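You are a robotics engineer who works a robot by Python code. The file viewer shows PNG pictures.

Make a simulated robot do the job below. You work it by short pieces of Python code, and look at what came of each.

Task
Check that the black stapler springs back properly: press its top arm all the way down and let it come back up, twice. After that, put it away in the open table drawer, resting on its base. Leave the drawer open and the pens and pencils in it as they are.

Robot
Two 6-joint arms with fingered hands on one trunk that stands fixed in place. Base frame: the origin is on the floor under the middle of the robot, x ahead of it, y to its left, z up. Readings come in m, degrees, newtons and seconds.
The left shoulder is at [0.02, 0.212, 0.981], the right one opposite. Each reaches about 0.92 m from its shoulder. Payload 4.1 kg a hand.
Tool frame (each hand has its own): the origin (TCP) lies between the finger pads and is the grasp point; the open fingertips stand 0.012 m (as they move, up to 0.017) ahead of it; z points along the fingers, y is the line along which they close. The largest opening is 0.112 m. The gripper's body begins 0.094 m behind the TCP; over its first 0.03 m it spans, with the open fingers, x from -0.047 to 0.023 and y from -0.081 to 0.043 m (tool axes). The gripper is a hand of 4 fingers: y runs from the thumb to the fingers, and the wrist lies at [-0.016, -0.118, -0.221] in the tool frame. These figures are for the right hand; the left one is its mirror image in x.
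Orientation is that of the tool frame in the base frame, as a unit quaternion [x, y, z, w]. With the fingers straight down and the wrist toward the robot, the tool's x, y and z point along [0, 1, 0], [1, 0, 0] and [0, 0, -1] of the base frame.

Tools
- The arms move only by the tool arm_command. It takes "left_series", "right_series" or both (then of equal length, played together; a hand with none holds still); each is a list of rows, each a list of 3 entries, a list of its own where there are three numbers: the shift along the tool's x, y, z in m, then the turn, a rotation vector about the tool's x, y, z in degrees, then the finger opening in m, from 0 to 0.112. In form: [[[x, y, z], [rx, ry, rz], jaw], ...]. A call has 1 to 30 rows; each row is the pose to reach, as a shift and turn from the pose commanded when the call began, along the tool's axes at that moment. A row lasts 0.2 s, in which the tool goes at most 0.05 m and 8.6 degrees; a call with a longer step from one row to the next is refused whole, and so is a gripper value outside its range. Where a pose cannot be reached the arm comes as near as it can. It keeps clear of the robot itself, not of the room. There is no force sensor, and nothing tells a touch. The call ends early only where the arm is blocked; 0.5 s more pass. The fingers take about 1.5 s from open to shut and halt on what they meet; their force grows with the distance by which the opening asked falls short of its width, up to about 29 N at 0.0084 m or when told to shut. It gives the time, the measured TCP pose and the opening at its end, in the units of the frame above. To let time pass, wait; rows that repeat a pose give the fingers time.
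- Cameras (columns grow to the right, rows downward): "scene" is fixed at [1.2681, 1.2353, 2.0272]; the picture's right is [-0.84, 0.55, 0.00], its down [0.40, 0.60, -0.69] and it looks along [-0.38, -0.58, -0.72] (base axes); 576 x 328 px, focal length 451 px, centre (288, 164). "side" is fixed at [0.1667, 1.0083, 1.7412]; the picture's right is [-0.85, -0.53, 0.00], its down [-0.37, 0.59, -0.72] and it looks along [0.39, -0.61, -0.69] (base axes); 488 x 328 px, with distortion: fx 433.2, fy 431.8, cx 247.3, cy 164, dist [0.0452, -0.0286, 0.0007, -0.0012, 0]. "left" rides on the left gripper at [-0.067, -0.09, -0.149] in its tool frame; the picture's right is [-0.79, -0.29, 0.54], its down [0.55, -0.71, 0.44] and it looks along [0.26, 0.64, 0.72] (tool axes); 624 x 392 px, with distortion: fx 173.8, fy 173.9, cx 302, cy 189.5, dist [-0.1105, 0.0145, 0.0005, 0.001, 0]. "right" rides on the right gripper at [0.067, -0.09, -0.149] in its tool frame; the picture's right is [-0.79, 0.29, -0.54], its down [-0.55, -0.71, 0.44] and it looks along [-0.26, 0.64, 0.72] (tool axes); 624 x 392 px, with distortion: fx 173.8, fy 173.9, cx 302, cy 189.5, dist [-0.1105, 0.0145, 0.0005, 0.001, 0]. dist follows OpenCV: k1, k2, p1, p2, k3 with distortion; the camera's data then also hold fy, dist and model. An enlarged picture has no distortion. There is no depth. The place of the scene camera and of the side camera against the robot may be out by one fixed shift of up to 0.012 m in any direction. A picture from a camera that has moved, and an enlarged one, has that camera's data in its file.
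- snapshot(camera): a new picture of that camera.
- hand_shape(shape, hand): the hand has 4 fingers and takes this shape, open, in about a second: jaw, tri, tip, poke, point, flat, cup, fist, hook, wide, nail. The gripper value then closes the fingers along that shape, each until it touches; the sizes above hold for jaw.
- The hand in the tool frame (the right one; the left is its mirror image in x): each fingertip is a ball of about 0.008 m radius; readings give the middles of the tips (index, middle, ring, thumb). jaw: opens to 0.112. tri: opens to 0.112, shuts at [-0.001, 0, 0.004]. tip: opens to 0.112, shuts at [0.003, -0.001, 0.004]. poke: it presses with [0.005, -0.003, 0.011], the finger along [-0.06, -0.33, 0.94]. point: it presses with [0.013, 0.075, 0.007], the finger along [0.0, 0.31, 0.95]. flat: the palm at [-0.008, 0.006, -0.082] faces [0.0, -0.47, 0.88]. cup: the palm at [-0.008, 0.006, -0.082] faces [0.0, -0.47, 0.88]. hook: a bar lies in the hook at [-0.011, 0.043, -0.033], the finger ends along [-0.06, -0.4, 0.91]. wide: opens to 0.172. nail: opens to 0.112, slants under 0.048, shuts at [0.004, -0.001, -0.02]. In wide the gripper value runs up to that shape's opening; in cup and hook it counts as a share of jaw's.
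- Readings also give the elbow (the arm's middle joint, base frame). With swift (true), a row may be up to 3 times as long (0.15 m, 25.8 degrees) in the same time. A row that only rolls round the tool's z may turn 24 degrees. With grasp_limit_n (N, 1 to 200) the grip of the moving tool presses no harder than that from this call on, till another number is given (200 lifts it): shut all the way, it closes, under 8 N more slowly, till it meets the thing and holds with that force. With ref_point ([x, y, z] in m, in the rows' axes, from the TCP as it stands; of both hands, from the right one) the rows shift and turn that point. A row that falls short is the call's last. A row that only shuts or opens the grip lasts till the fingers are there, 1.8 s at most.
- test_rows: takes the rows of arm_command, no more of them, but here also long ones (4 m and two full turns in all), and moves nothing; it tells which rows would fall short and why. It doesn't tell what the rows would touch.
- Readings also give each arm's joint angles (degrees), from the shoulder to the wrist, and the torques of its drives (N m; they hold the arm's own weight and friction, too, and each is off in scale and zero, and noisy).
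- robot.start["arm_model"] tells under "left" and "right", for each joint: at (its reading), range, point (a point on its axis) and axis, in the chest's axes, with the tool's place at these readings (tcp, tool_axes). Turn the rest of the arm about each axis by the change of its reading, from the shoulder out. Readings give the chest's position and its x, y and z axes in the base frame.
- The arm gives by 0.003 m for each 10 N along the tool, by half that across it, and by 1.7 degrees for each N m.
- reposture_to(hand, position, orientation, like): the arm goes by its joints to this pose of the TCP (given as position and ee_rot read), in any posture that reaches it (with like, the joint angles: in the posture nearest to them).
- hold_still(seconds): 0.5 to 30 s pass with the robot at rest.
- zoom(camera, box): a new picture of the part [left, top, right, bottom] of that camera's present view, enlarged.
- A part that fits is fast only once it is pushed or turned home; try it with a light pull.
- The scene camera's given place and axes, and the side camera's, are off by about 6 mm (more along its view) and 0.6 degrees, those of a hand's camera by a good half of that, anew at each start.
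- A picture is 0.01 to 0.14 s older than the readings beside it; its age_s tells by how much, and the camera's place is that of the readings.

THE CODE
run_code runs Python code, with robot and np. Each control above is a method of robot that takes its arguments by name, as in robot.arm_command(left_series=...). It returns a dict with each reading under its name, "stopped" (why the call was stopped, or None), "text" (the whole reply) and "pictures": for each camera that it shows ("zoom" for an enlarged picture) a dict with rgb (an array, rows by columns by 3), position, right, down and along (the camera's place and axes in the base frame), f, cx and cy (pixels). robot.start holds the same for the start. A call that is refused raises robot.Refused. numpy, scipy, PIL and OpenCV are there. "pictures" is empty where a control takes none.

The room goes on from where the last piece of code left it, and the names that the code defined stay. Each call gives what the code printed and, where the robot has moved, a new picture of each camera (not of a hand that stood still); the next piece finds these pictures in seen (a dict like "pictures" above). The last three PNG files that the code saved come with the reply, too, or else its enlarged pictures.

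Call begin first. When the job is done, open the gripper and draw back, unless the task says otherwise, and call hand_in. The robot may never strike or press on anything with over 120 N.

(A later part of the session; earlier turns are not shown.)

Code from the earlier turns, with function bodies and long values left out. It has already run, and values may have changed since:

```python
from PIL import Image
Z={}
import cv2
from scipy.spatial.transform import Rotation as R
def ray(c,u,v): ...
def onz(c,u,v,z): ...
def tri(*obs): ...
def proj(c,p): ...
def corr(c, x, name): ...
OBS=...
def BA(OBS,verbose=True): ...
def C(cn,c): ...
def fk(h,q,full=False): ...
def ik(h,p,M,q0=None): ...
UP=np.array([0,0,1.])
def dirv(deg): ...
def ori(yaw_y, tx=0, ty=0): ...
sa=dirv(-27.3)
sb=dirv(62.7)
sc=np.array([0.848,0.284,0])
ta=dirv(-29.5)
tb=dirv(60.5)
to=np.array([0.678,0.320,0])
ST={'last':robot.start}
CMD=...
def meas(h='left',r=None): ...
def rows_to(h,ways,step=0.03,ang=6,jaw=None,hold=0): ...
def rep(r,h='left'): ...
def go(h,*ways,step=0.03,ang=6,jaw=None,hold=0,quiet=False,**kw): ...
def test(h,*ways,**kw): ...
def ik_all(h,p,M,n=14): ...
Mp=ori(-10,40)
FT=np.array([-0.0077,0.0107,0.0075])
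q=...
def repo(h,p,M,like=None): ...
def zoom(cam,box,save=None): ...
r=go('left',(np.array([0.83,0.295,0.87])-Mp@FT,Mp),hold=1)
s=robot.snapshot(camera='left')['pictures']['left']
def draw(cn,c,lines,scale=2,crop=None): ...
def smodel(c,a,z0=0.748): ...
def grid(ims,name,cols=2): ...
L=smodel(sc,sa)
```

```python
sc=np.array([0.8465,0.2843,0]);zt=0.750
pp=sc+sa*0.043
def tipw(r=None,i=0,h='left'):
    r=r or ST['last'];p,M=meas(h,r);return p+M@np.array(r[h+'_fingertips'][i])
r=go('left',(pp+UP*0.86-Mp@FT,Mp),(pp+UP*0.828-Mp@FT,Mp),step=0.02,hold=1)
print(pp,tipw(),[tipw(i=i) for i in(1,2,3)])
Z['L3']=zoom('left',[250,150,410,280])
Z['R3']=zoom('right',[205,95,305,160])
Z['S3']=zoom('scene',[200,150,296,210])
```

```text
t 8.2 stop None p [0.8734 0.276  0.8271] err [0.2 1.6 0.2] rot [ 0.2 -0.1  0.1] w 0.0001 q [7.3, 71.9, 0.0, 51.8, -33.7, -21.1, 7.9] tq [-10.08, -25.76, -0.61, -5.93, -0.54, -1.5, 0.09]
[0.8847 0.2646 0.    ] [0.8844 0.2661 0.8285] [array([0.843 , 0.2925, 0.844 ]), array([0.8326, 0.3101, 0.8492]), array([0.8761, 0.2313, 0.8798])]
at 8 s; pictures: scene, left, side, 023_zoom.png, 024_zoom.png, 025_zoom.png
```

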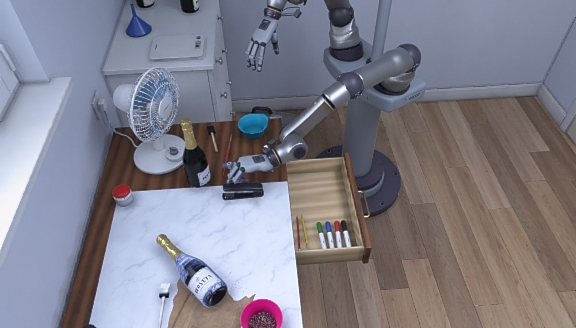

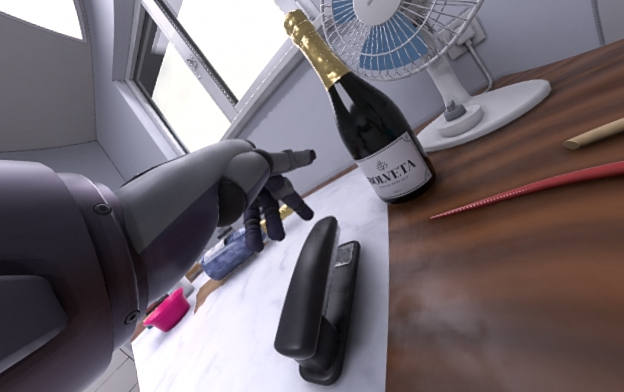

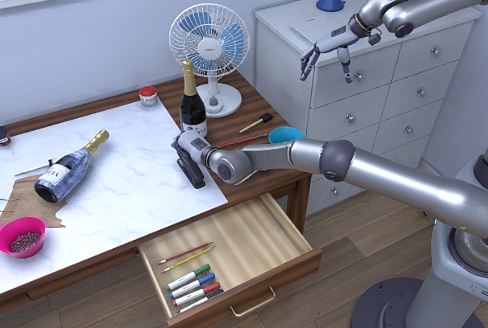

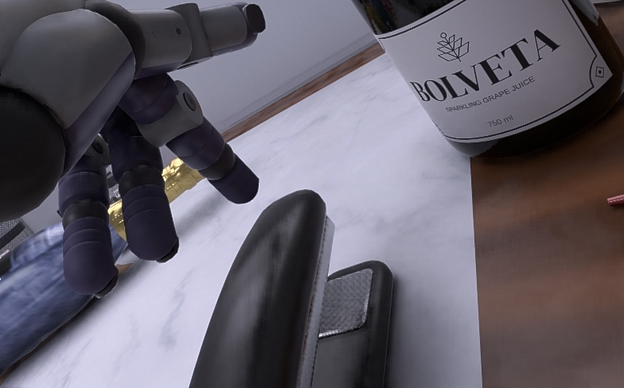

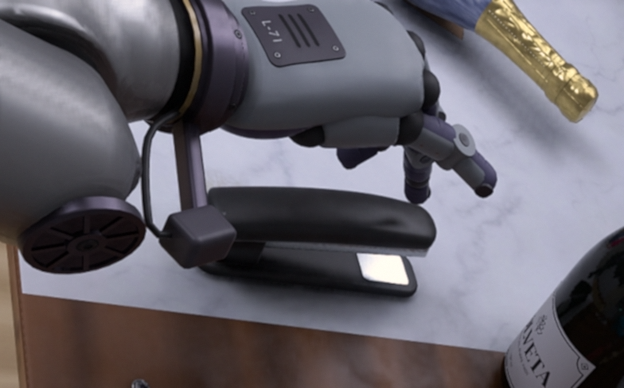

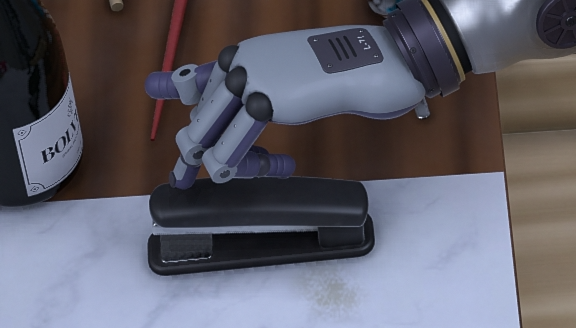

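```python
print(tri((C('left',Z['L3']),240,185),(C('right',Z['R3']),417,193),(C('scene',Z['S3']),180,178)),tipw())
print([proj(C(n,Z[k]),tipw()) for n,k in[('left','L3'),('right','R3'),('scene','S3')]])
def bright(c,g=0.6):return (255*(c['rgb']/255.)**g).astype(np.uint8)
off=np.array([0,-0.0012,0])
def pressto(z,hold=1,step=0.004):
    r=go('left',(pp+off+UP*z-Mp@FT,Mp),step=step,hold=hold)
    print('  tip',tipw(),r['left_fingertips'][0]);return r
ims=[]
for z in (0.818,0.812):
    pressto(z);ims+=[bright(zoom('left',[250,150,410,280])),bright(zoom('scene',[215,170,275,206]))]
grid(ims,'m.png')
```

```text
(array([0.8864, 0.2649, 0.8284]), array([0.0025, 0.0024, 0.0014])) [0.8844 0.2661 0.8285]
[array([243.8913, 187.9961]), array([414.6761, 188.128 ]), array([185.7809, 178.6082])]
t 9.5 stop None p [0.8722 0.2747 0.8167] err [-1.   1.5 -0.2] rot [ 0.2 -0.1  0.1] w 0.0001 q [7.5, 73.1, 0.0, 51.2, -33.3, -21.7, 7.4] tq [-10.02, -25.23, -0.37, -6.04, -0.61, -1.51, 0.1]
  tip [0.8824 0.267  0.8182] [-0.0058, 0.0097, 0.0061]
t 10.6 stop None p [0.8731 0.2744 0.8115] err [-0.1  1.2  0.6] rot [ 0.2 -0.1  0.2] w 0.0001 q [7.6, 73.7, 0.0, 50.8, -33.3, -22.0, 7.4] tq [-8.96, -23.84, -0.68, -4.9, -0.52, -0.91, 0.06]
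  tip [0.8809 0.2662 0.8109] [-0.0068, 0.0066, 0.0063]
at 11 s; pictures: scene, left, side, m.png
```

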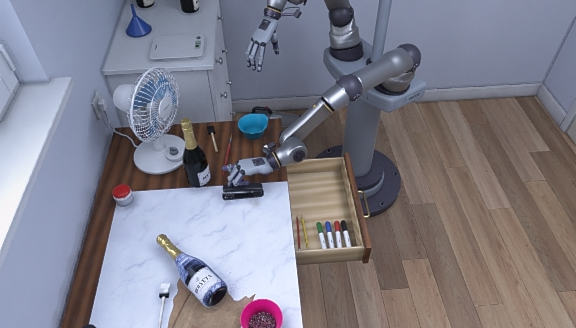

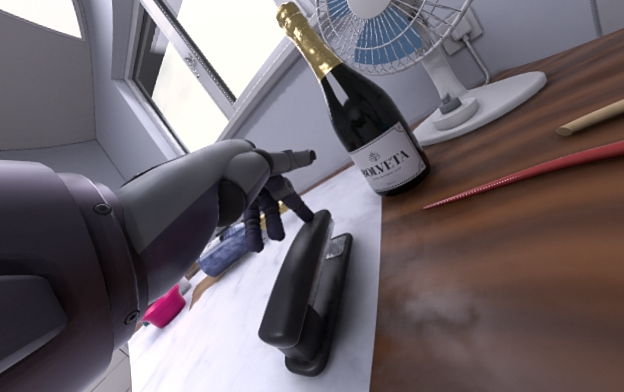

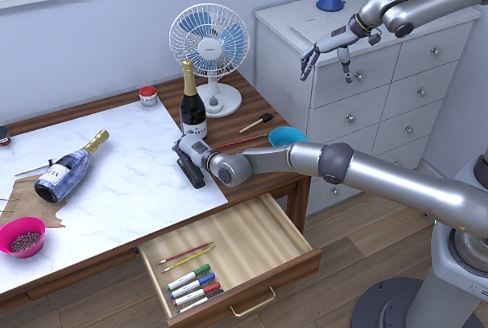

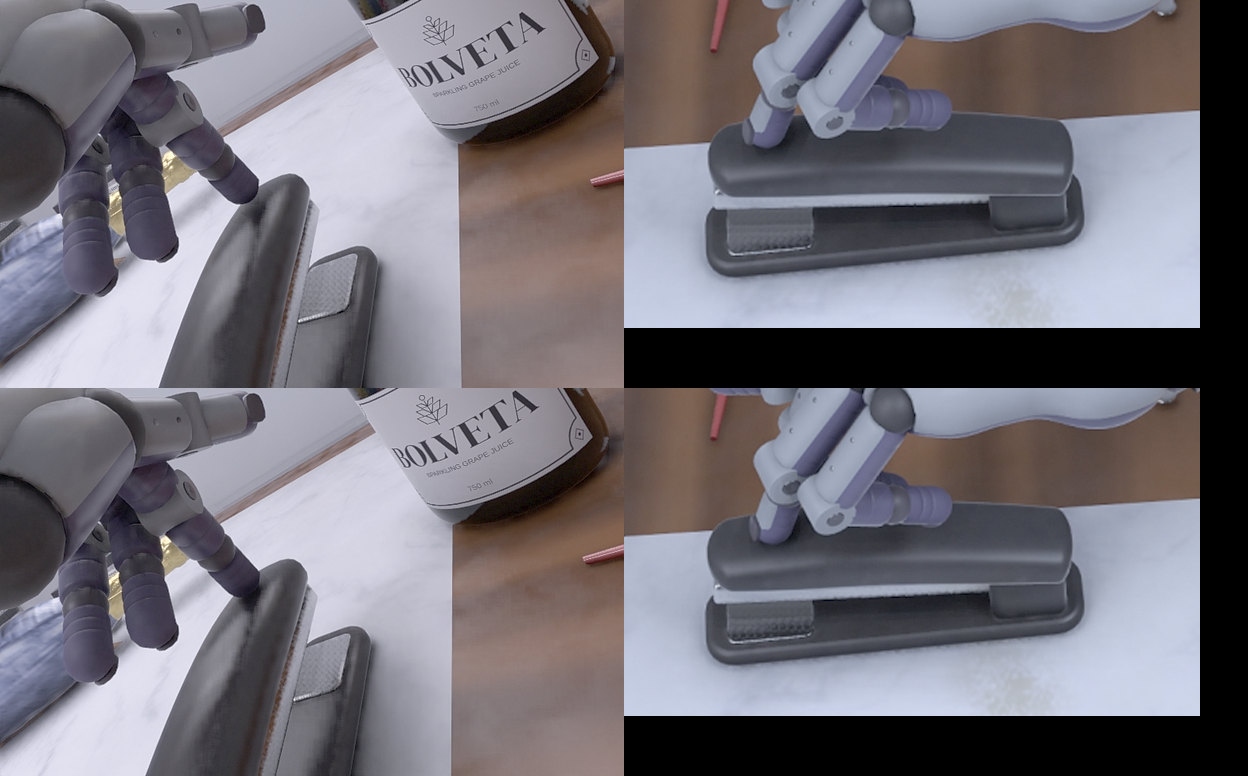

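```python
ims=[]
for z in (0.805,0.798):
    pressto(z);ims+=[bright(zoom('left',[250,160,410,290])),bright(zoom('scene',[215,170,275,206]))]
grid(ims,'m.png')
```

```text
t 11.7 stop None p [0.8737 0.2728 0.8077] err [ 0.5 -0.4  3.8] rot [ 0.2 -0.3  0.2] w 0.0001 q [7.7, 74.4, 0.0, 50.2, -33.4, -22.2, 7.4] tq [-7.92, -22.45, -0.39, -4.06, -0.43, -0.42, -0.02]
  tip [0.8767 0.2662 0.8059] [-0.006, 0.002, 0.004]
t 12.8 stop None p [0.8746 0.272  0.8011] err [ 1.4 -1.2  4.2] rot [ 0.  -0.4  0.1] w 0.0001 q [7.9, 75.2, 0.0, 49.5, -33.5, -22.6, 7.4] tq [-6.4, -20.19, -0.51, -3.1, -0.36, 0.33, -0.05]
  tip [0.8776 0.2654 0.7993] [-0.006, 0.002, 0.004]
at 13 s; pictures: scene, left, side, m.png
```

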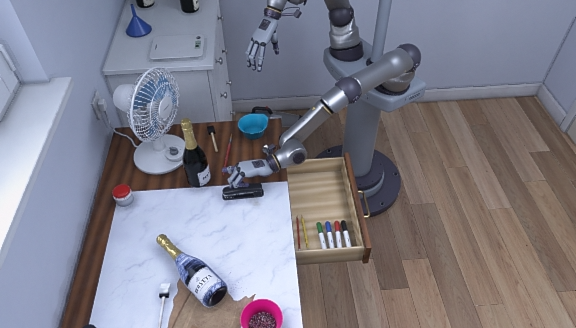

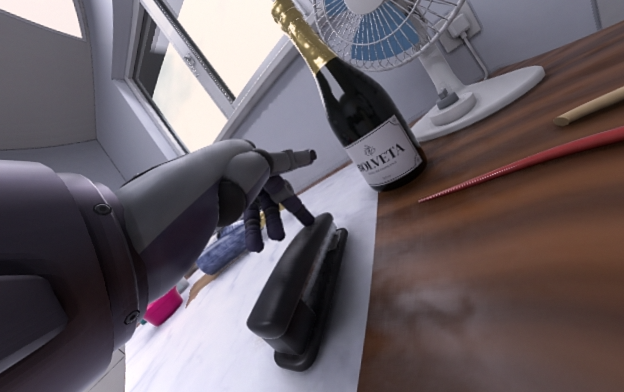

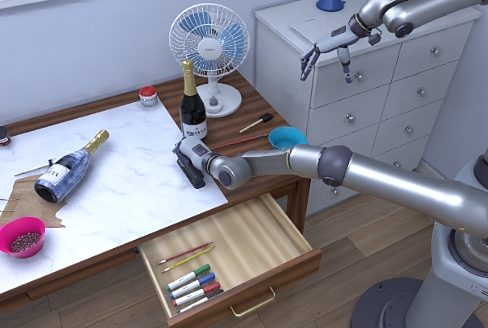

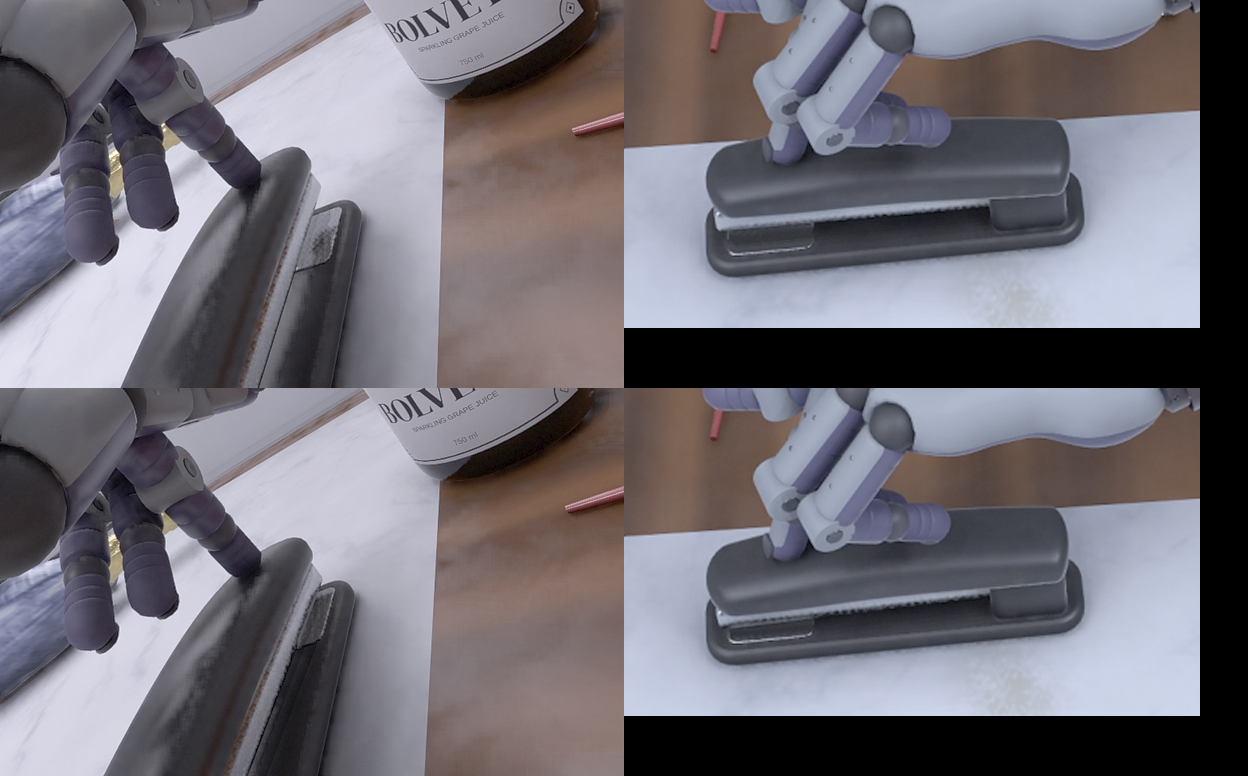

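```python
ims=[]
for z in (0.792,0.786):
    pressto(z);ims+=[bright(zoom('left',[270,180,390,280])),bright(zoom('scene',[215,170,275,206]))]
grid(ims,'m.png')
```

```text
t 13.9 stop None p [0.875  0.272  0.8006] err [ 1.8 -1.2  9.7] rot [-0.  -0.8  0.1] w 0.0001 q [8.0, 75.5, 0.0, 49.3, -33.5, -23.2, 7.4] tq [-3.8, -15.11, -0.68, -0.39, -0.17, 1.9, -0.25]
  tip [0.8778 0.2656 0.7982] [-0.0058, 0.0014, 0.0043]
t 15.0 stop None p [0.8734 0.2728 0.7991] err [ 0.2 -0.4 14.2] rot [-0.  -1.3  0. ] w 0.0001 q [8.1, 75.8, 0.0, 49.2, -33.6, -23.7, 7.4] tq [-1.7, -10.04, -0.57, 1.86, 0.01, 3.36, -0.4]
  tip [0.8761 0.2664 0.7968] [-0.0058, 0.0013, 0.0042]
at 15 s; pictures: scene, side, m.png
```

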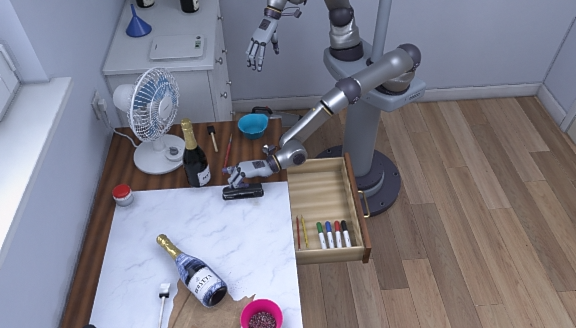

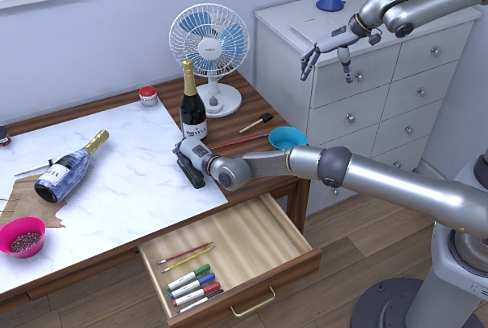

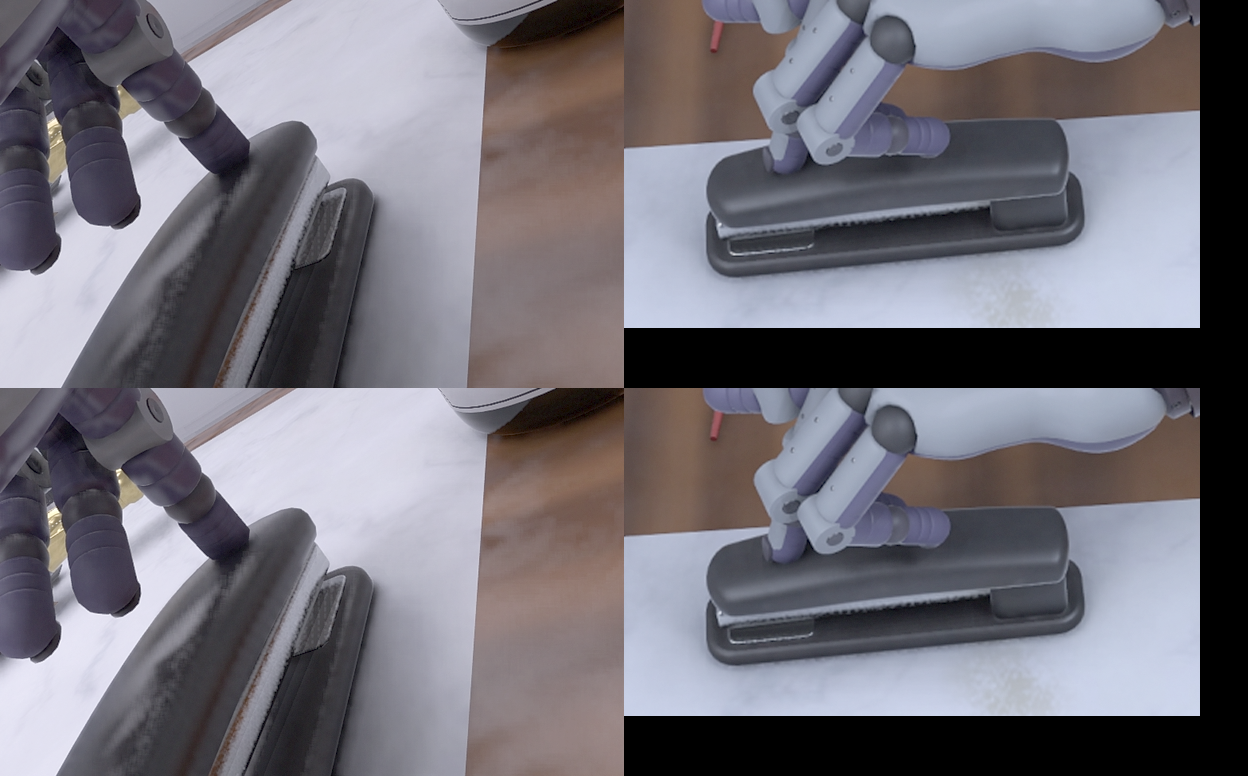

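```python
Z['L4']=zoom('left',[305,205,365,265]);Z['R4']=zoom('right',[240,118,285,148]);Z['S4']=zoom('scene',[218,180,248,202]);Z['D4']=zoom('side',[165,140,215,195])
for k in('L4','R4','S4','D4'):print(Z[k]['rgb'].shape,Z[k]['f'])
grid([bright(Z[k]) for k in('L4','R4','S4','D4')],'m.png')
```

```text
(388, 624, 3) 1078.2
(388, 624, 3) 1940.8
(328, 576, 3) 6717.8
(327, 488, 3) 2572.7
at 15 s; pictures: m.png
```

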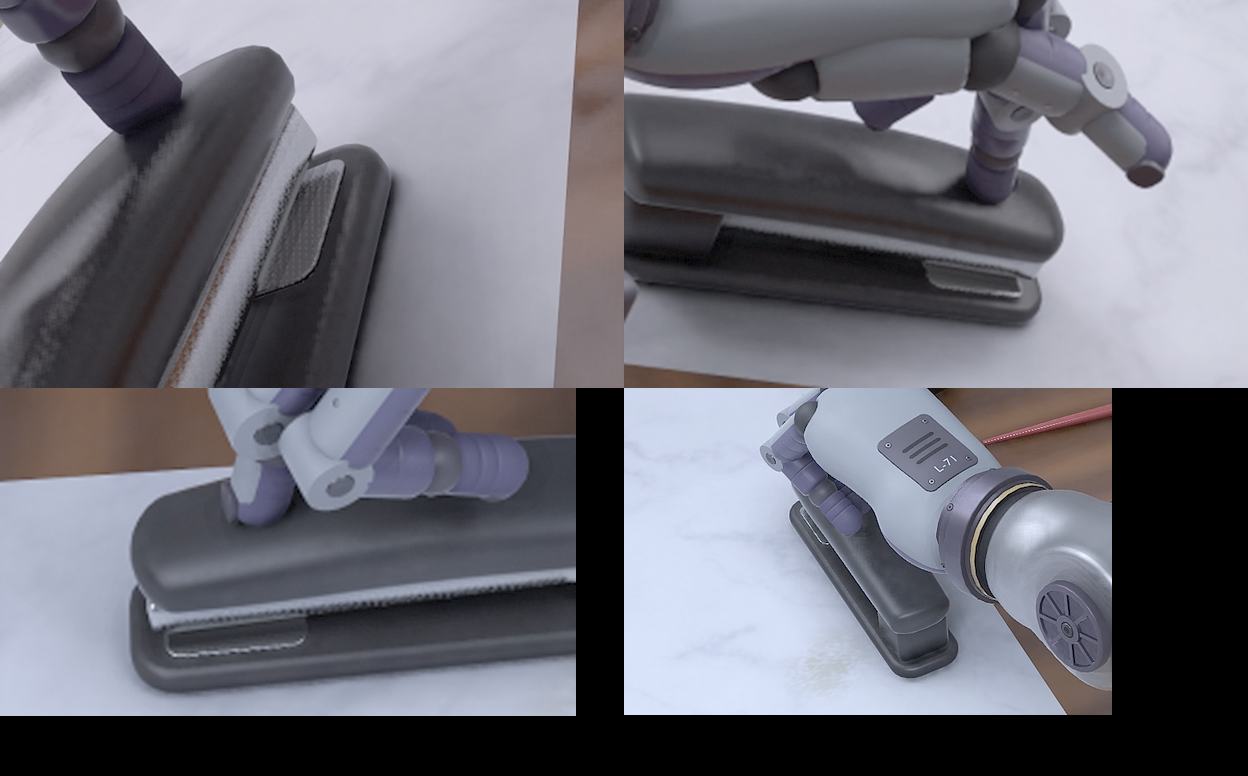

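```python
def loc(p):d=p-sc;return np.array([d@sa,d@sb,p[2]-zt])*1000
l4,r4,s4=C('left',Z['L4']),C('right',Z['R4']),C('scene',Z['S4'])
for nm,o in [('mag front right bottom',((l4,316,145),(r4,412,277))),('anvil front right',((l4,344,164),(r4,397,297))),('anvil rear right',((l4,309,278),(r4,305,285))),('mag front right top',((l4,292,102),(r4,416,262)))]:
    p,e=tri(*o);print(nm,loc(p),e)
# rays cut by planes at lateral offsets
def onlat(c,u,v,w):
    o,d=ray(c,u,v);t=(w-(o-sc)@sb)/(d@sb);return loc(o+t*d)
for w in (0.008,0.010,0.012,0.014):
    print(w,'mag',onlat(l4,316,145,-w),onlat(r4,412,277,-w),onlat(s4,152,240,w),'anvil',onlat(l4,344,164,-w),onlat(r4,397,297,-w),onlat(s4,170,268,w))
```

```text
mag front right bottom [69.9478 -7.1341 11.9396] [0.0011 0.0011]
anvil front right [ 64.2248 -13.2662   8.7509] [0.0014 0.0014]
anvil rear right [ 31.2411 -13.9142   9.5228] [0.0015 0.0015]
mag front right top [ 63.9268 -12.3514  25.075 ] [0.0014 0.0014]
0.008 mag [66.8062 -8.     14.1279] [70.1516 -8.     11.222 ] [68.2088  8.     16.2091] anvil [71.2217 -8.      5.7426] [69.3052 -8.      0.7356] [65.1777  8.      4.9722]
0.01 mag [ 63.4425 -10.      15.8339] [ 68.6073 -10.      13.4113] [67.9634 10.     18.6421] anvil [ 67.7734 -10.       7.6094] [ 67.765  -10.       2.9765] [64.9382 10.      7.427 ]
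0.012 mag [ 60.0788 -12.      17.54  ] [ 67.0629 -12.      15.6005] [67.718  12.     21.0752] anvil [ 64.325  -12.       9.4762] [ 66.2248 -12.       5.2175] [64.6986 12.      9.8818]
0.014 mag [ 56.7151 -14.      19.246 ] [ 65.5186 -14.      17.7898] [67.4726 14.     23.5083] anvil [ 60.8766 -14.      11.3431] [ 64.6847 -14.       7.4585] [64.4591 14.     12.3366]
at 15 s; pictures: none, as the robot has not moved
```

```python
ims=[]
for z in (0.780,0.774):
    r=pressto(z,step=0.003);ims+=[bright(zoom('left',[295,205,375,265])),bright(zoom('scene',[218,180,248,202]))]
    if r['stopped']:break
grid(ims,'m.png')
```

```text
t 16.1 stop None p [0.8737 0.2729 0.7987] err [ 0.5 -0.3 19.8] rot [-0.2 -1.7  0.1] w 0.0001 q [8.2, 76.1, 0.0, 48.9, -33.8, -24.3, 7.5] tq [1.05, -4.06, -0.44, 4.55, 0.15, 5.13, -0.58]
  tip [0.8764 0.2665 0.7964] [-0.0058, 0.0013, 0.0042]
t 17.2 stop None p [0.8751 0.2732 0.8002] err [ 1.9 -0.  27.3] rot [-0.3 -2.1  0. ] w 0.0001 q [8.3, 76.3, 0.0, 48.9, -33.6, -24.8, 7.3] tq [2.37, 0.67, -0.38, 7.16, 0.27, 6.49, -0.73]
  tip [0.8778 0.2668 0.7979] [-0.0058, 0.0013, 0.0042]
at 17 s; pictures: scene, side, m.png
```

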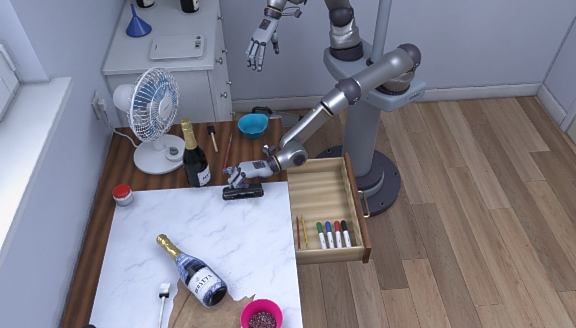

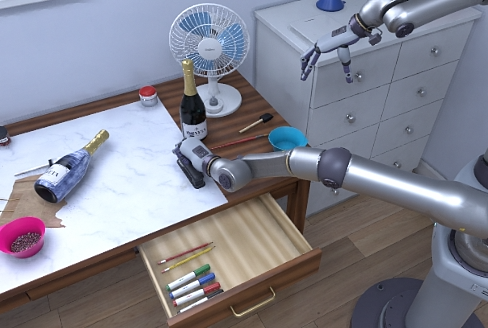

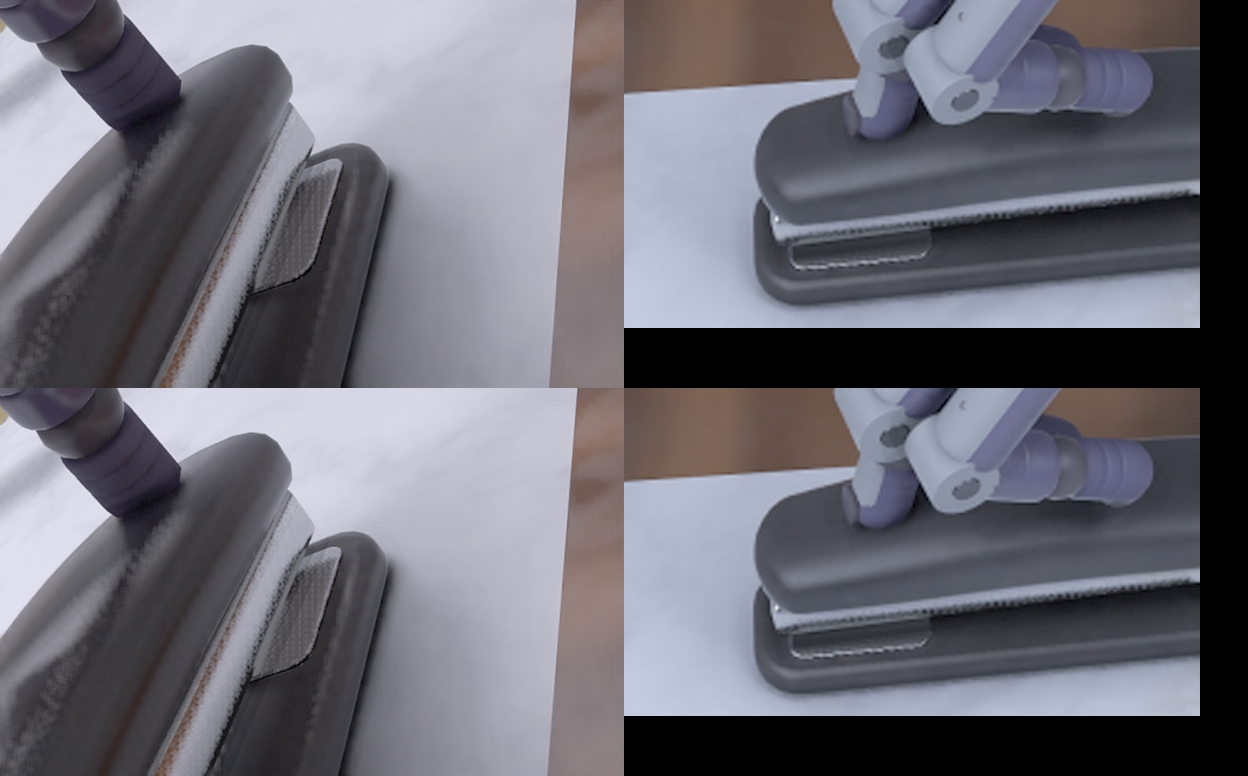

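```python
Z['L5']=zoom('left',[305,205,365,265]);Z['S5']=zoom('scene',[218,180,248,202]);Z['R5']=zoom('right',[240,118,285,148])
def up(c,box,s,g=0.5):
    im=bright(c,g)[box[1]:box[3],box[0]:box[2]];return cv2.resize(im,None,fx=s,fy=s,interpolation=cv2.INTER_CUBIC)
grid([up(Z['L5'],(240,80,400,240),4),up(Z['R5'],(290,220,450,340),4),up(Z['S4'],(120,190,280,310),4),up(Z['S5'],(120,190,280,310),4)],'m.png')
```

```text
at 17 s; pictures: m.png
```

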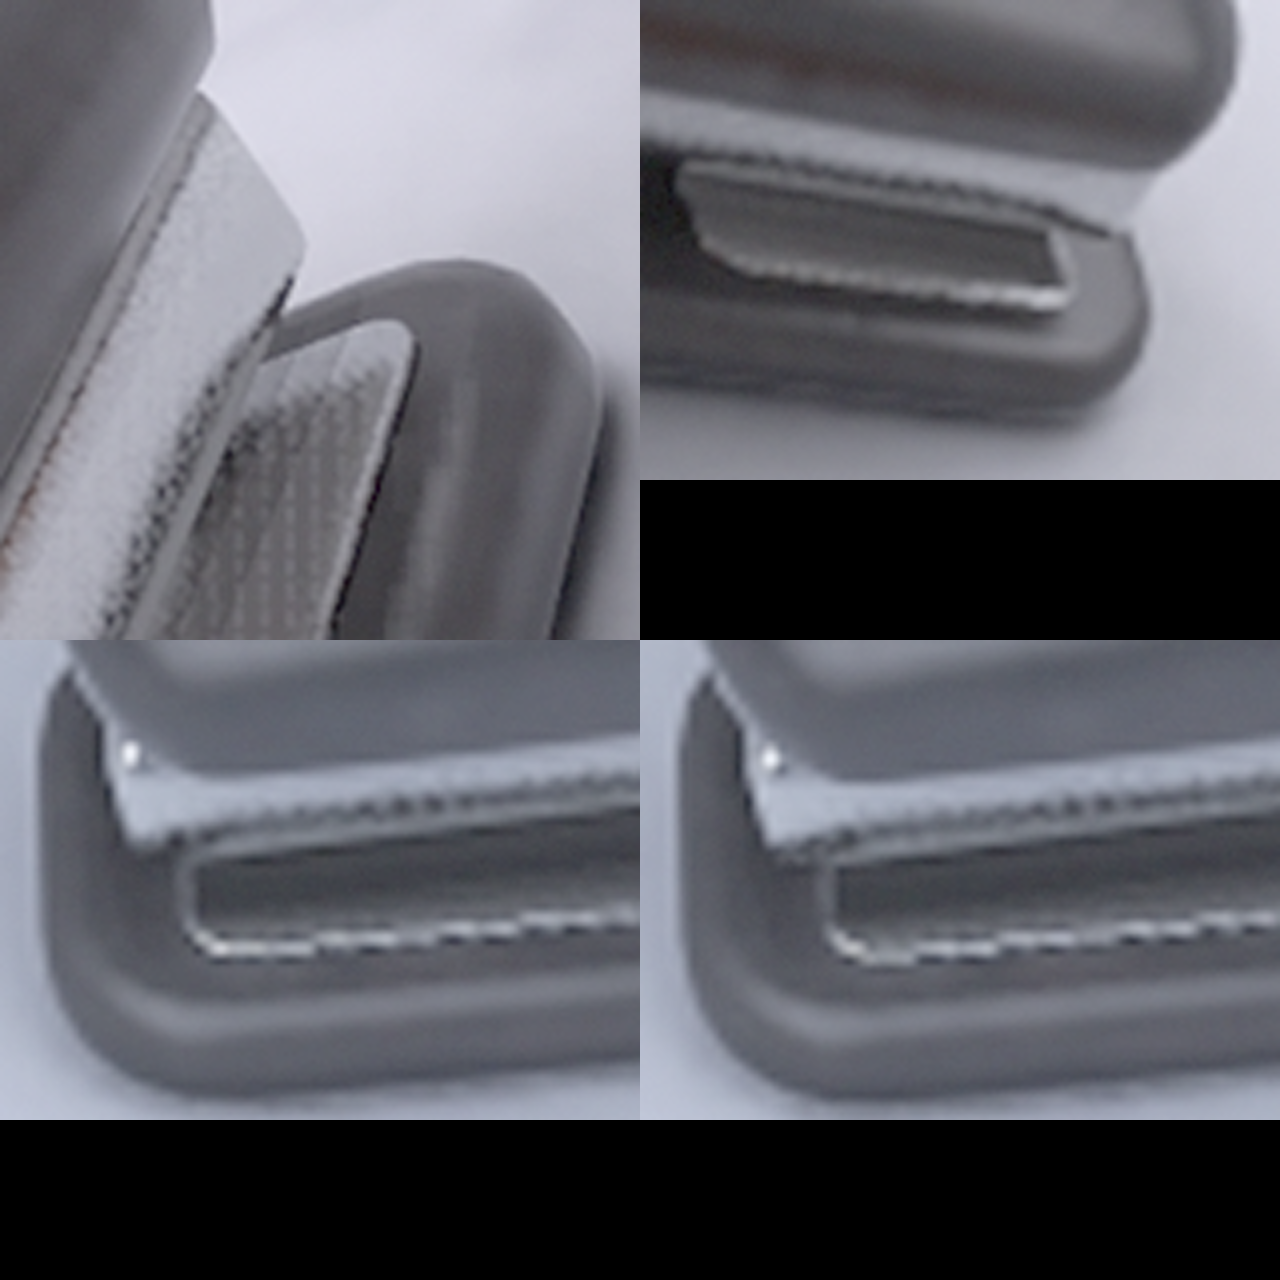

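```python
r=pressto(0.832,step=0.006,hold=4)
Z['S6']=zoom('scene',[200,160,296,220]);Z['L6']=zoom('left',[250,150,410,280])
grid([bright(Z['scene']),bright(Z['S6']),bright(Z['L3']),bright(Z['L6'])],'m.png')
```

```text
t 20.5 stop None p [0.8728 0.2731 0.8314] err [-0.4 -0.1  0.5] rot [0.3 0.  0.1] w 0.0001 q [6.9, 71.6, 0.0, 52.0, -33.1, -20.9, 7.5] tq [-9.8, -24.92, -0.47, -6.15, -0.63, -1.55, 0.11]
  tip [0.8816 0.2648 0.8317] [-0.0067, 0.008, 0.0062]
at 20 s; pictures: scene, left, side, m.png
```

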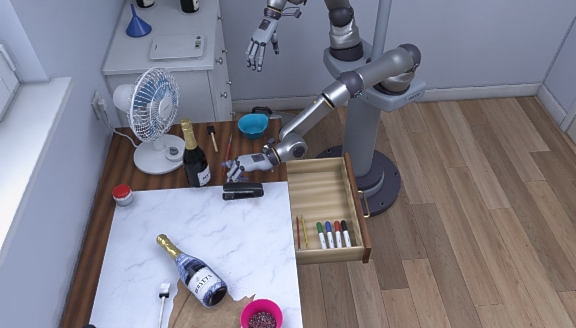

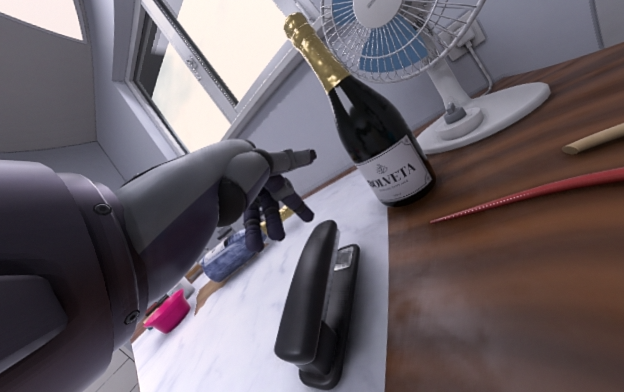

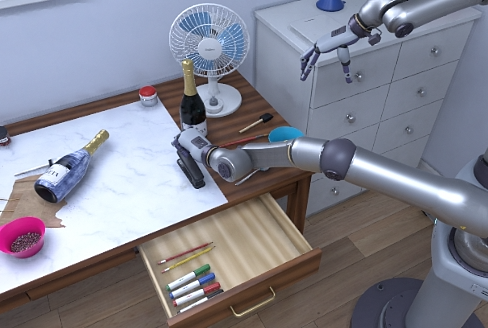

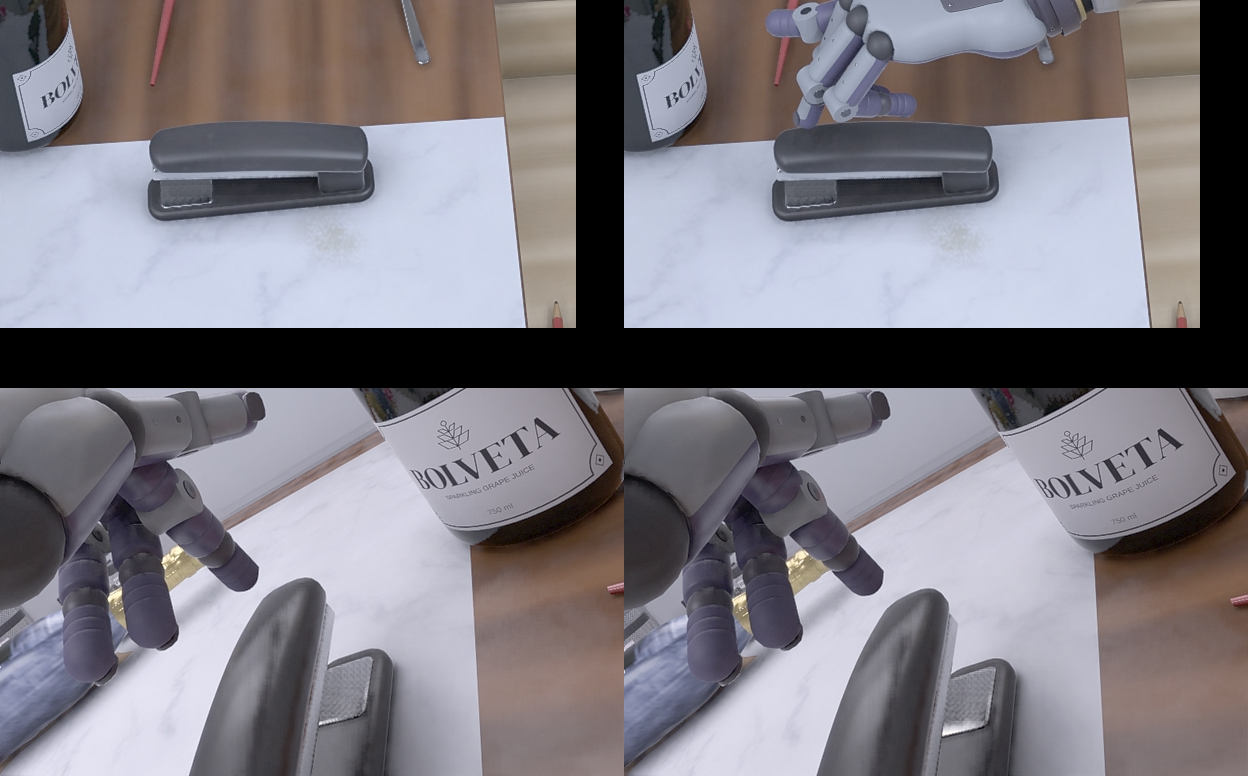

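```python
pressto(0.798,step=0.005,hold=0)
pressto(0.786,step=0.004,hold=0)
r=pressto(0.777,step=0.003,hold=2)
Z['S7']=zoom('scene',[218,180,248,202]);Z['L7']=zoom('left',[305,205,365,265])
grid([bright(Z['S5']),bright(Z['S7']),bright(Z['L5']),bright(Z['L7'])],'m.png')
```

```text
t 22.4 stop None p [0.874  0.2712 0.7989] err [ 0.8 -2.   2. ] rot [ 0.1 -0.4  0.1] w 0.0001 q [7.9, 75.4, 0.0, 49.5, -33.4, -22.8, 7.2] tq [-6.95, -21.58, -0.46, -3.76, -0.37, -0.04, -0.02]
  tip [0.8815 0.2624 0.799 ] [-0.0074, 0.0069, 0.0057]
t 23.5 stop None p [0.8759 0.272  0.7978] err [ 2.7 -1.2 12.9] rot [-0.2 -1.3 -0. ] w 0.0001 q [8.1, 76.1, 0.0, 48.7, -33.7, -23.8, 7.5] tq [-1.6, -10.12, -0.54, 1.53, -0.06, 3.32, -0.31]
  tip [0.8811 0.2643 0.7965] [-0.0067, 0.004, 0.0053]
t 25.0 stop None p [0.8761 0.272  0.8001] err [ 2.9 -1.2 24.2] rot [-0.3 -2.   0. ] w 0.0001 q [8.2, 76.6, 0.0, 48.2, -33.7, -24.5, 7.5] tq [2.33, -2.14, -0.35, 6.1, 0.25, 5.98, -0.61]
  tip [0.8809 0.2651 0.7984] [-0.006, 0.0033, 0.0052]
at 25 s; pictures: scene, left, side, m.png
```

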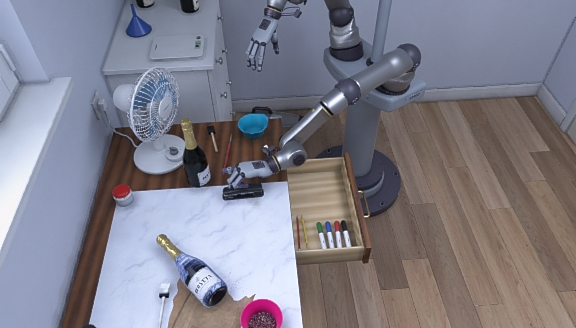

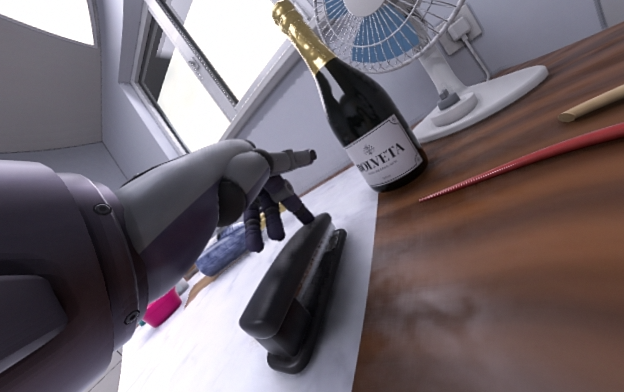

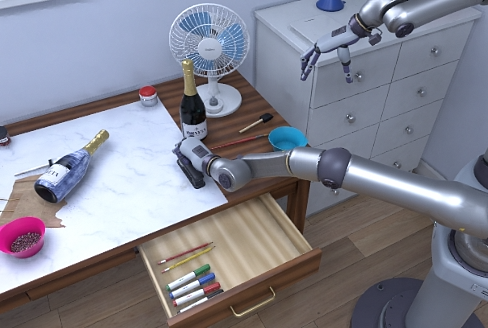

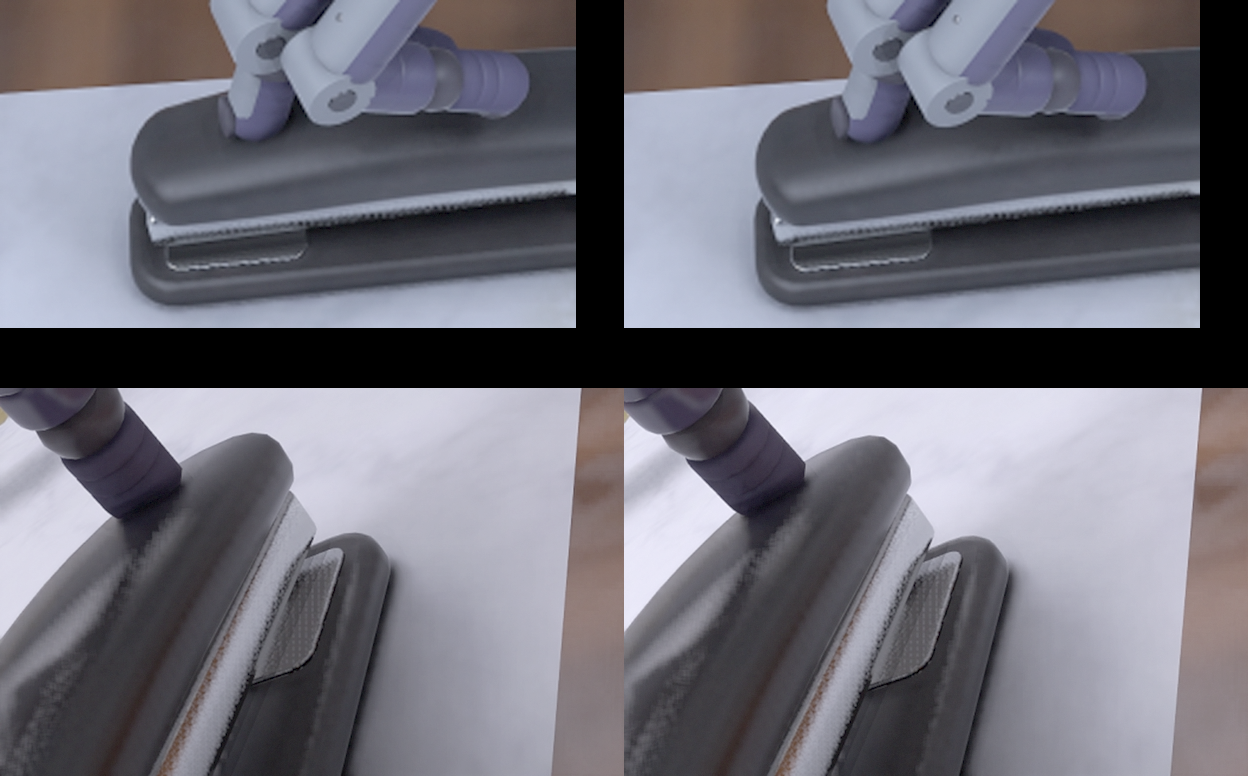

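```python
r=pressto(0.832,step=0.006,hold=4)
Z['S8']=zoom('scene',[200,160,296,220])
r=go('left',(pp+UP*0.87-Mp@FT,Mp),(np.array([0.76,0.33,0.93])-Mp@FT,Mp),step=0.025)
Z['S9']=zoom('scene',[200,160,296,220])
grid([bright(Z['scene']),bright(Z['S8']),bright(Z['S9'])],'m.png')
```

```text
t 28.3 stop None p [0.8731 0.2738 0.8307] err [-0.1  0.6 -0.2] rot [ 0.2 -0.1  0.1] w 0.0001 q [7.0, 71.5, 0.0, 52.0, -33.2, -20.9, 7.6] tq [-9.77, -25.01, -0.46, -6.16, -0.61, -1.51, 0.11]
  tip [0.8791 0.2662 0.8303] [-0.0065, 0.0053, 0.0049]
t 30.6 stop None p [0.747  0.34   0.9279] err [-1.5  0.2 -1. ] rot [ 0.2 -0.1  0.2] w 0.0001 q [11.6, 42.0, 0.0, 93.1, -30.2, -32.6, 0.9] tq [-7.7, -20.91, -0.41, -5.67, -0.62, -1.51, 0.16]
at 31 s; pictures: scene, left, side, m.png
```

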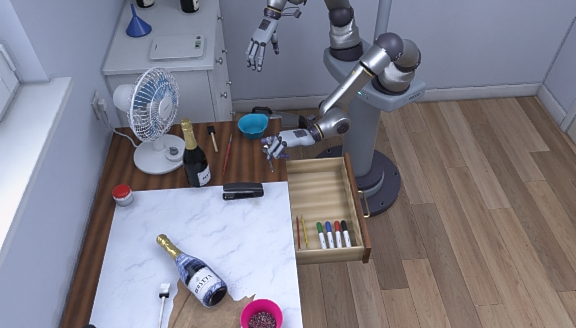

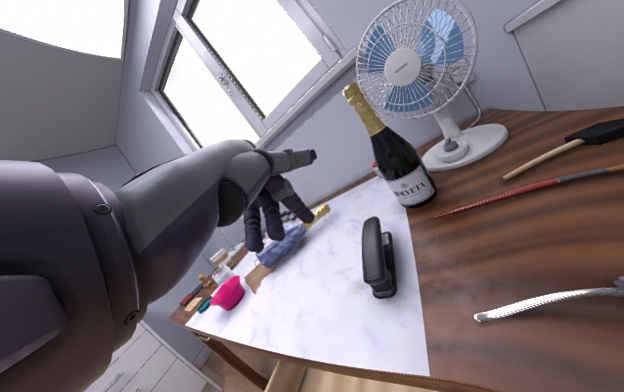

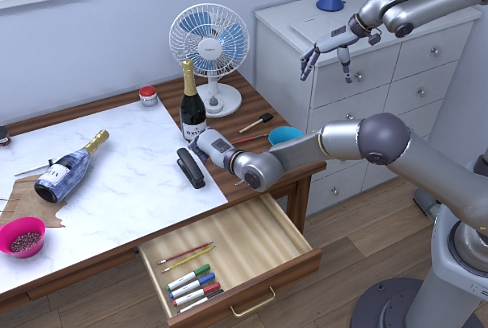

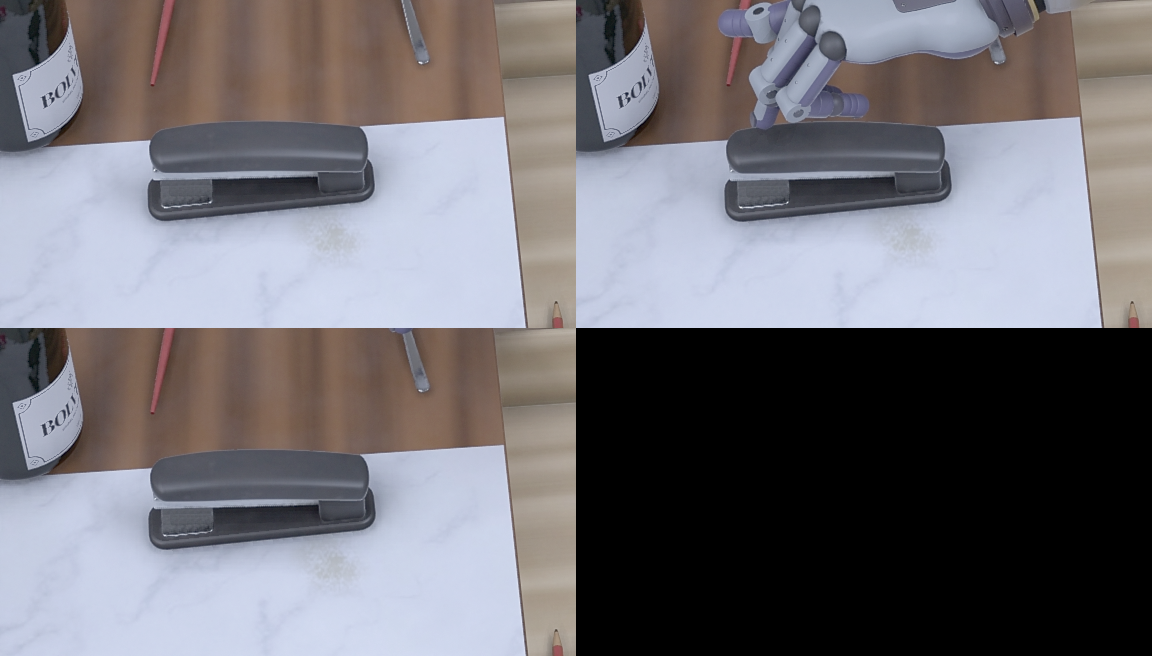

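```python
cs,csd,cl,cr=[C(n,Z[n]) for n in ['scene','side','left','right']]
for w in (0.016,0.018):
    print(w,'R',[onlat(cr,u,v,-w) for u,v in [(215,182),(260,184),(320,187),(420,191)]])
    print(w,'S',[onlat(cs,u,v,w) for u,v in [(355,170),(315,170),(260,171),(168,172)]])
l2=C('left',Z['L2'])
print('L2 right lower edge',[onlat(l2,u,v,-0.017) for u,v in [(160,250),(160,200),(159,150),(158,90)]])
dc=to-0.118*ta-0.025*tb
def path_ik(h,q,ways,n=6):
    out=[]
    for (p0,M0),(p1,M1) in zip(ways[:-1],ways[1:]):
        rv=R.from_matrix(M0.T@M1).as_rotvec()
        for i in range(1,n+1):
            q,e=ik(h,p0+(p1-p0)*i/n,M0@R.from_rotvec(rv*i/n).as_matrix(),q);out.append((q,e))
    return out
for tx,ty,off_ in [(0,25,-.012),(5,27,-.012),(5,32,-.012),(5,36,-.012),(0,36,-.012)]:
    Mg=ori(62.7,tx,ty);g=sc+sa*off_+UP*0.793
    for q in ik_all('left',g,Mg,10):
        for yaw in (60.5,45):
            Md=ori(yaw,tx,ty)
            o=path_ik('left',q,[(g,Mg),(g+UP*0.07,Mg),(dc+UP*0.86,Md),(dc+UP*0.67,Md)])
            Q=np.array([a for a,e in o]);print(tx,ty,yaw,q,'->',Q[-1],'maxerr',max(e for a,e in o),'maxstep',np.abs(np.diff(Q,axis=0)).max().round(),'q6',Q[:,6].min(),Q[:,6].max(),'minq5',np.abs(Q[:,5]).min())
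```

```text
0.016 R [array([-66.6264, -16.    ,  26.9247]), array([-41.9414, -16.    ,  30.6717]), array([ -7.1069, -16.    ,  35.6654]), array([ 55.8083, -16.    ,  45.6122])]
0.016 S [array([-62.8033,  16.    ,  34.2395]), array([-36.9911,  16.    ,  38.1417]), array([-1.6571, 16.    , 42.466 ]), array([56.8202, 16.    , 50.3015])]
0.018 R [array([-67.5212, -18.    ,  29.0869]), array([-42.9605, -18.    ,  32.8149]), array([ -8.3016, -18.    ,  37.7836]), array([ 54.2966, -18.    ,  47.6802])]
0.018 S [array([-62.7953,  18.    ,  36.6564]), array([-37.0334,  18.    ,  40.551 ]), array([-1.7683, 18.    , 44.8668]), array([56.5951, 18.    , 52.6871])]
L2 right lower edge [array([-67.6134, -17.    ,  32.2561]), array([-44.4936, -17.    ,  34.5405]), array([-15.9497, -17.    ,  38.385 ]), array([ 30.3382, -17.    ,  44.3693])]
0 25 60.5 [ -0.4  77.    0.   38.2 -67.3  41.3 109.1] -> [  20.9   50.9    0.   115.5 -137.    39.1  172. ] maxerr 38.48 maxstep 44.0 q6 94.0 172.0 minq5 34.0
0 25 45 [ -0.4  77.    0.   38.2 -67.3  41.3 109.1] -> [  26.5   50.     0.   114.1 -156.6   32.4  172. ] maxerr 33.35 maxstep 45.0 q6 94.0 172.0 minq5 20.3
0 25 60.5 [ -1.5  88.3   0.   11.2 -54.1  50.   90.7] -> [  20.9   50.9    0.   115.5 -137.    39.1  172. ] maxerr 38.48 maxstep 44.0 q6 89.9 172.0 minq5 34.0
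0 25 45 [ -1.5  88.3   0.   11.2 -54.1  50.   90.7] -> [  26.5   50.     0.   114.1 -156.6   32.4  172. ] maxerr 33.35 maxstep 45.0 q6 89.9 172.0 minq5 20.3
5 27 60.5 [  4.1  82.1   0.    9.2 127.5 -48.6 -97. ] -> [ 10.5  56.    0.  109.5  40.3 -49.8   7.8] maxerr 1.21 maxstep 41.0 q6 -104.1 7.8 minq5 35.6
5 27 45 [  4.1  82.1   0.    9.2 127.5 -48.6 -97. ] -> [ 15.4  53.7   0.  113.5  20.  -45.1   9.3] maxerr 1.21 maxstep 42.0 q6 -104.1 9.3 minq5 22.1
5 27 60.5 [  0.4  73.5   0.   50.6 -85.7  39.7 129.5] -> [  19.2   51.8    0.   116.  -135.5   44.1  172. ] maxerr 49.28 maxstep 26.0 q6 118.8 172.0 minq5 38.9
5 27 45 [  0.4  73.5   0.   50.6 -85.7  39.7 129.5] -> [  25.4   50.7    0.   115.8 -155.9   38.7  172. ] maxerr 43.73 maxstep 27.0 q6 118.8 172.0 minq5 27.2
5 32 60.5 [  4.4  75.2   0.   25.9 119.1 -39.2 -82. ] -> [ 11.7  56.8   0.  112.7  32.5 -53.7  17.2] maxerr 0.0 maxstep 25.0 q6 -88.6 17.2 minq5 33.6
5 32 45 [  4.4  75.2   0.   25.9 119.1 -39.2 -82. ] -> [ 17.4  54.3   0.  116.   12.  -48.8  17.7] maxerr 0.0 maxstep 26.0 q6 -88.6 17.7 minq5 22.6
5 32 60.5 [  2.5  70.3   0.   59.2 -98.7  35.6 145.5] -> [  19.9   51.3    0.   115.1 -135.7   41.3  172. ] maxerr 62.6 maxstep 21.0 q6 134.6 172.0 minq5 35.9
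5 32 45 [  2.5  70.3   0.   59.2 -98.7  35.6 145.5] -> [  25.6   50.3    0.   114.6 -155.2   35.5  172. ] maxerr 57.5 maxstep 21.0 q6 134.6 172.0 minq5 24.6
5 36 60.5 [  4.7  72.7   0.   32.6 113.  -34.3 -72.3] -> [ 12.8  57.6   0.  114.9  26.9 -57.3  23.8] maxerr 0.0 maxstep 21.0 q6 -79.8 23.8 minq5 31.9
5 36 45 [  4.7  72.7   0.   32.6 113.  -34.3 -72.3] -> [ 19.1  55.    0.  117.6   6.2 -52.1  23.5] maxerr 0.0 maxstep 22.0 q6 -79.8 23.5 minq5 22.9
5 36 60.5 [   4.3   68.8    0.    63.8 -109.1   33.6  157.6] -> [  20.4   50.9    0.   114.4 -135.6   39.   172. ] maxerr 73.25 maxstep 18.0 q6 146.9 172.0 minq5 33.7
5 36 45 [   4.3   68.8    0.    63.8 -109.1   33.6  157.6] -> [  25.7   50.     0.   113.5 -154.3   32.8  172. ] maxerr 68.44 maxstep 18.0 q6 146.9 172.0 minq5 22.5
0 36 60.5 [  7.1  72.3   0.   31.6 124.9 -31.9 -84.1] -> [ 14.7  55.5   0.  114.6  23.1 -50.4  24.3] maxerr 0.0 maxstep 22.0 q6 -90.6 24.3 minq5 25.4
0 36 45 [  7.1  72.3   0.   31.6 124.9 -31.9 -84.1] -> [ 20.5  53.3   0.  116.1   2.  -44.3  25.3] maxerr 0.0 maxstep 26.0 q6 -90.6 25.3 minq5 14.1
0 36 60.5 [   5.    68.     0.    62.6 -102.5   28.   150.6] -> [  22.4   50.     0.   113.3 -137.4   32.8  172. ] maxerr 67.92 maxstep 20.0 q6 137.5 172.0 minq5 28.3
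0 36 45 [   5.    68.     0.    62.6 -102.5   28.   150.6] -> [  27.    49.5    0.   111.1 -154.7   25.4  172. ] maxerr 63.6 maxstep 22.0 q6 137.5 172.0 minq5 15.0
at 31 s; pictures: none, as the robot has not moved
```

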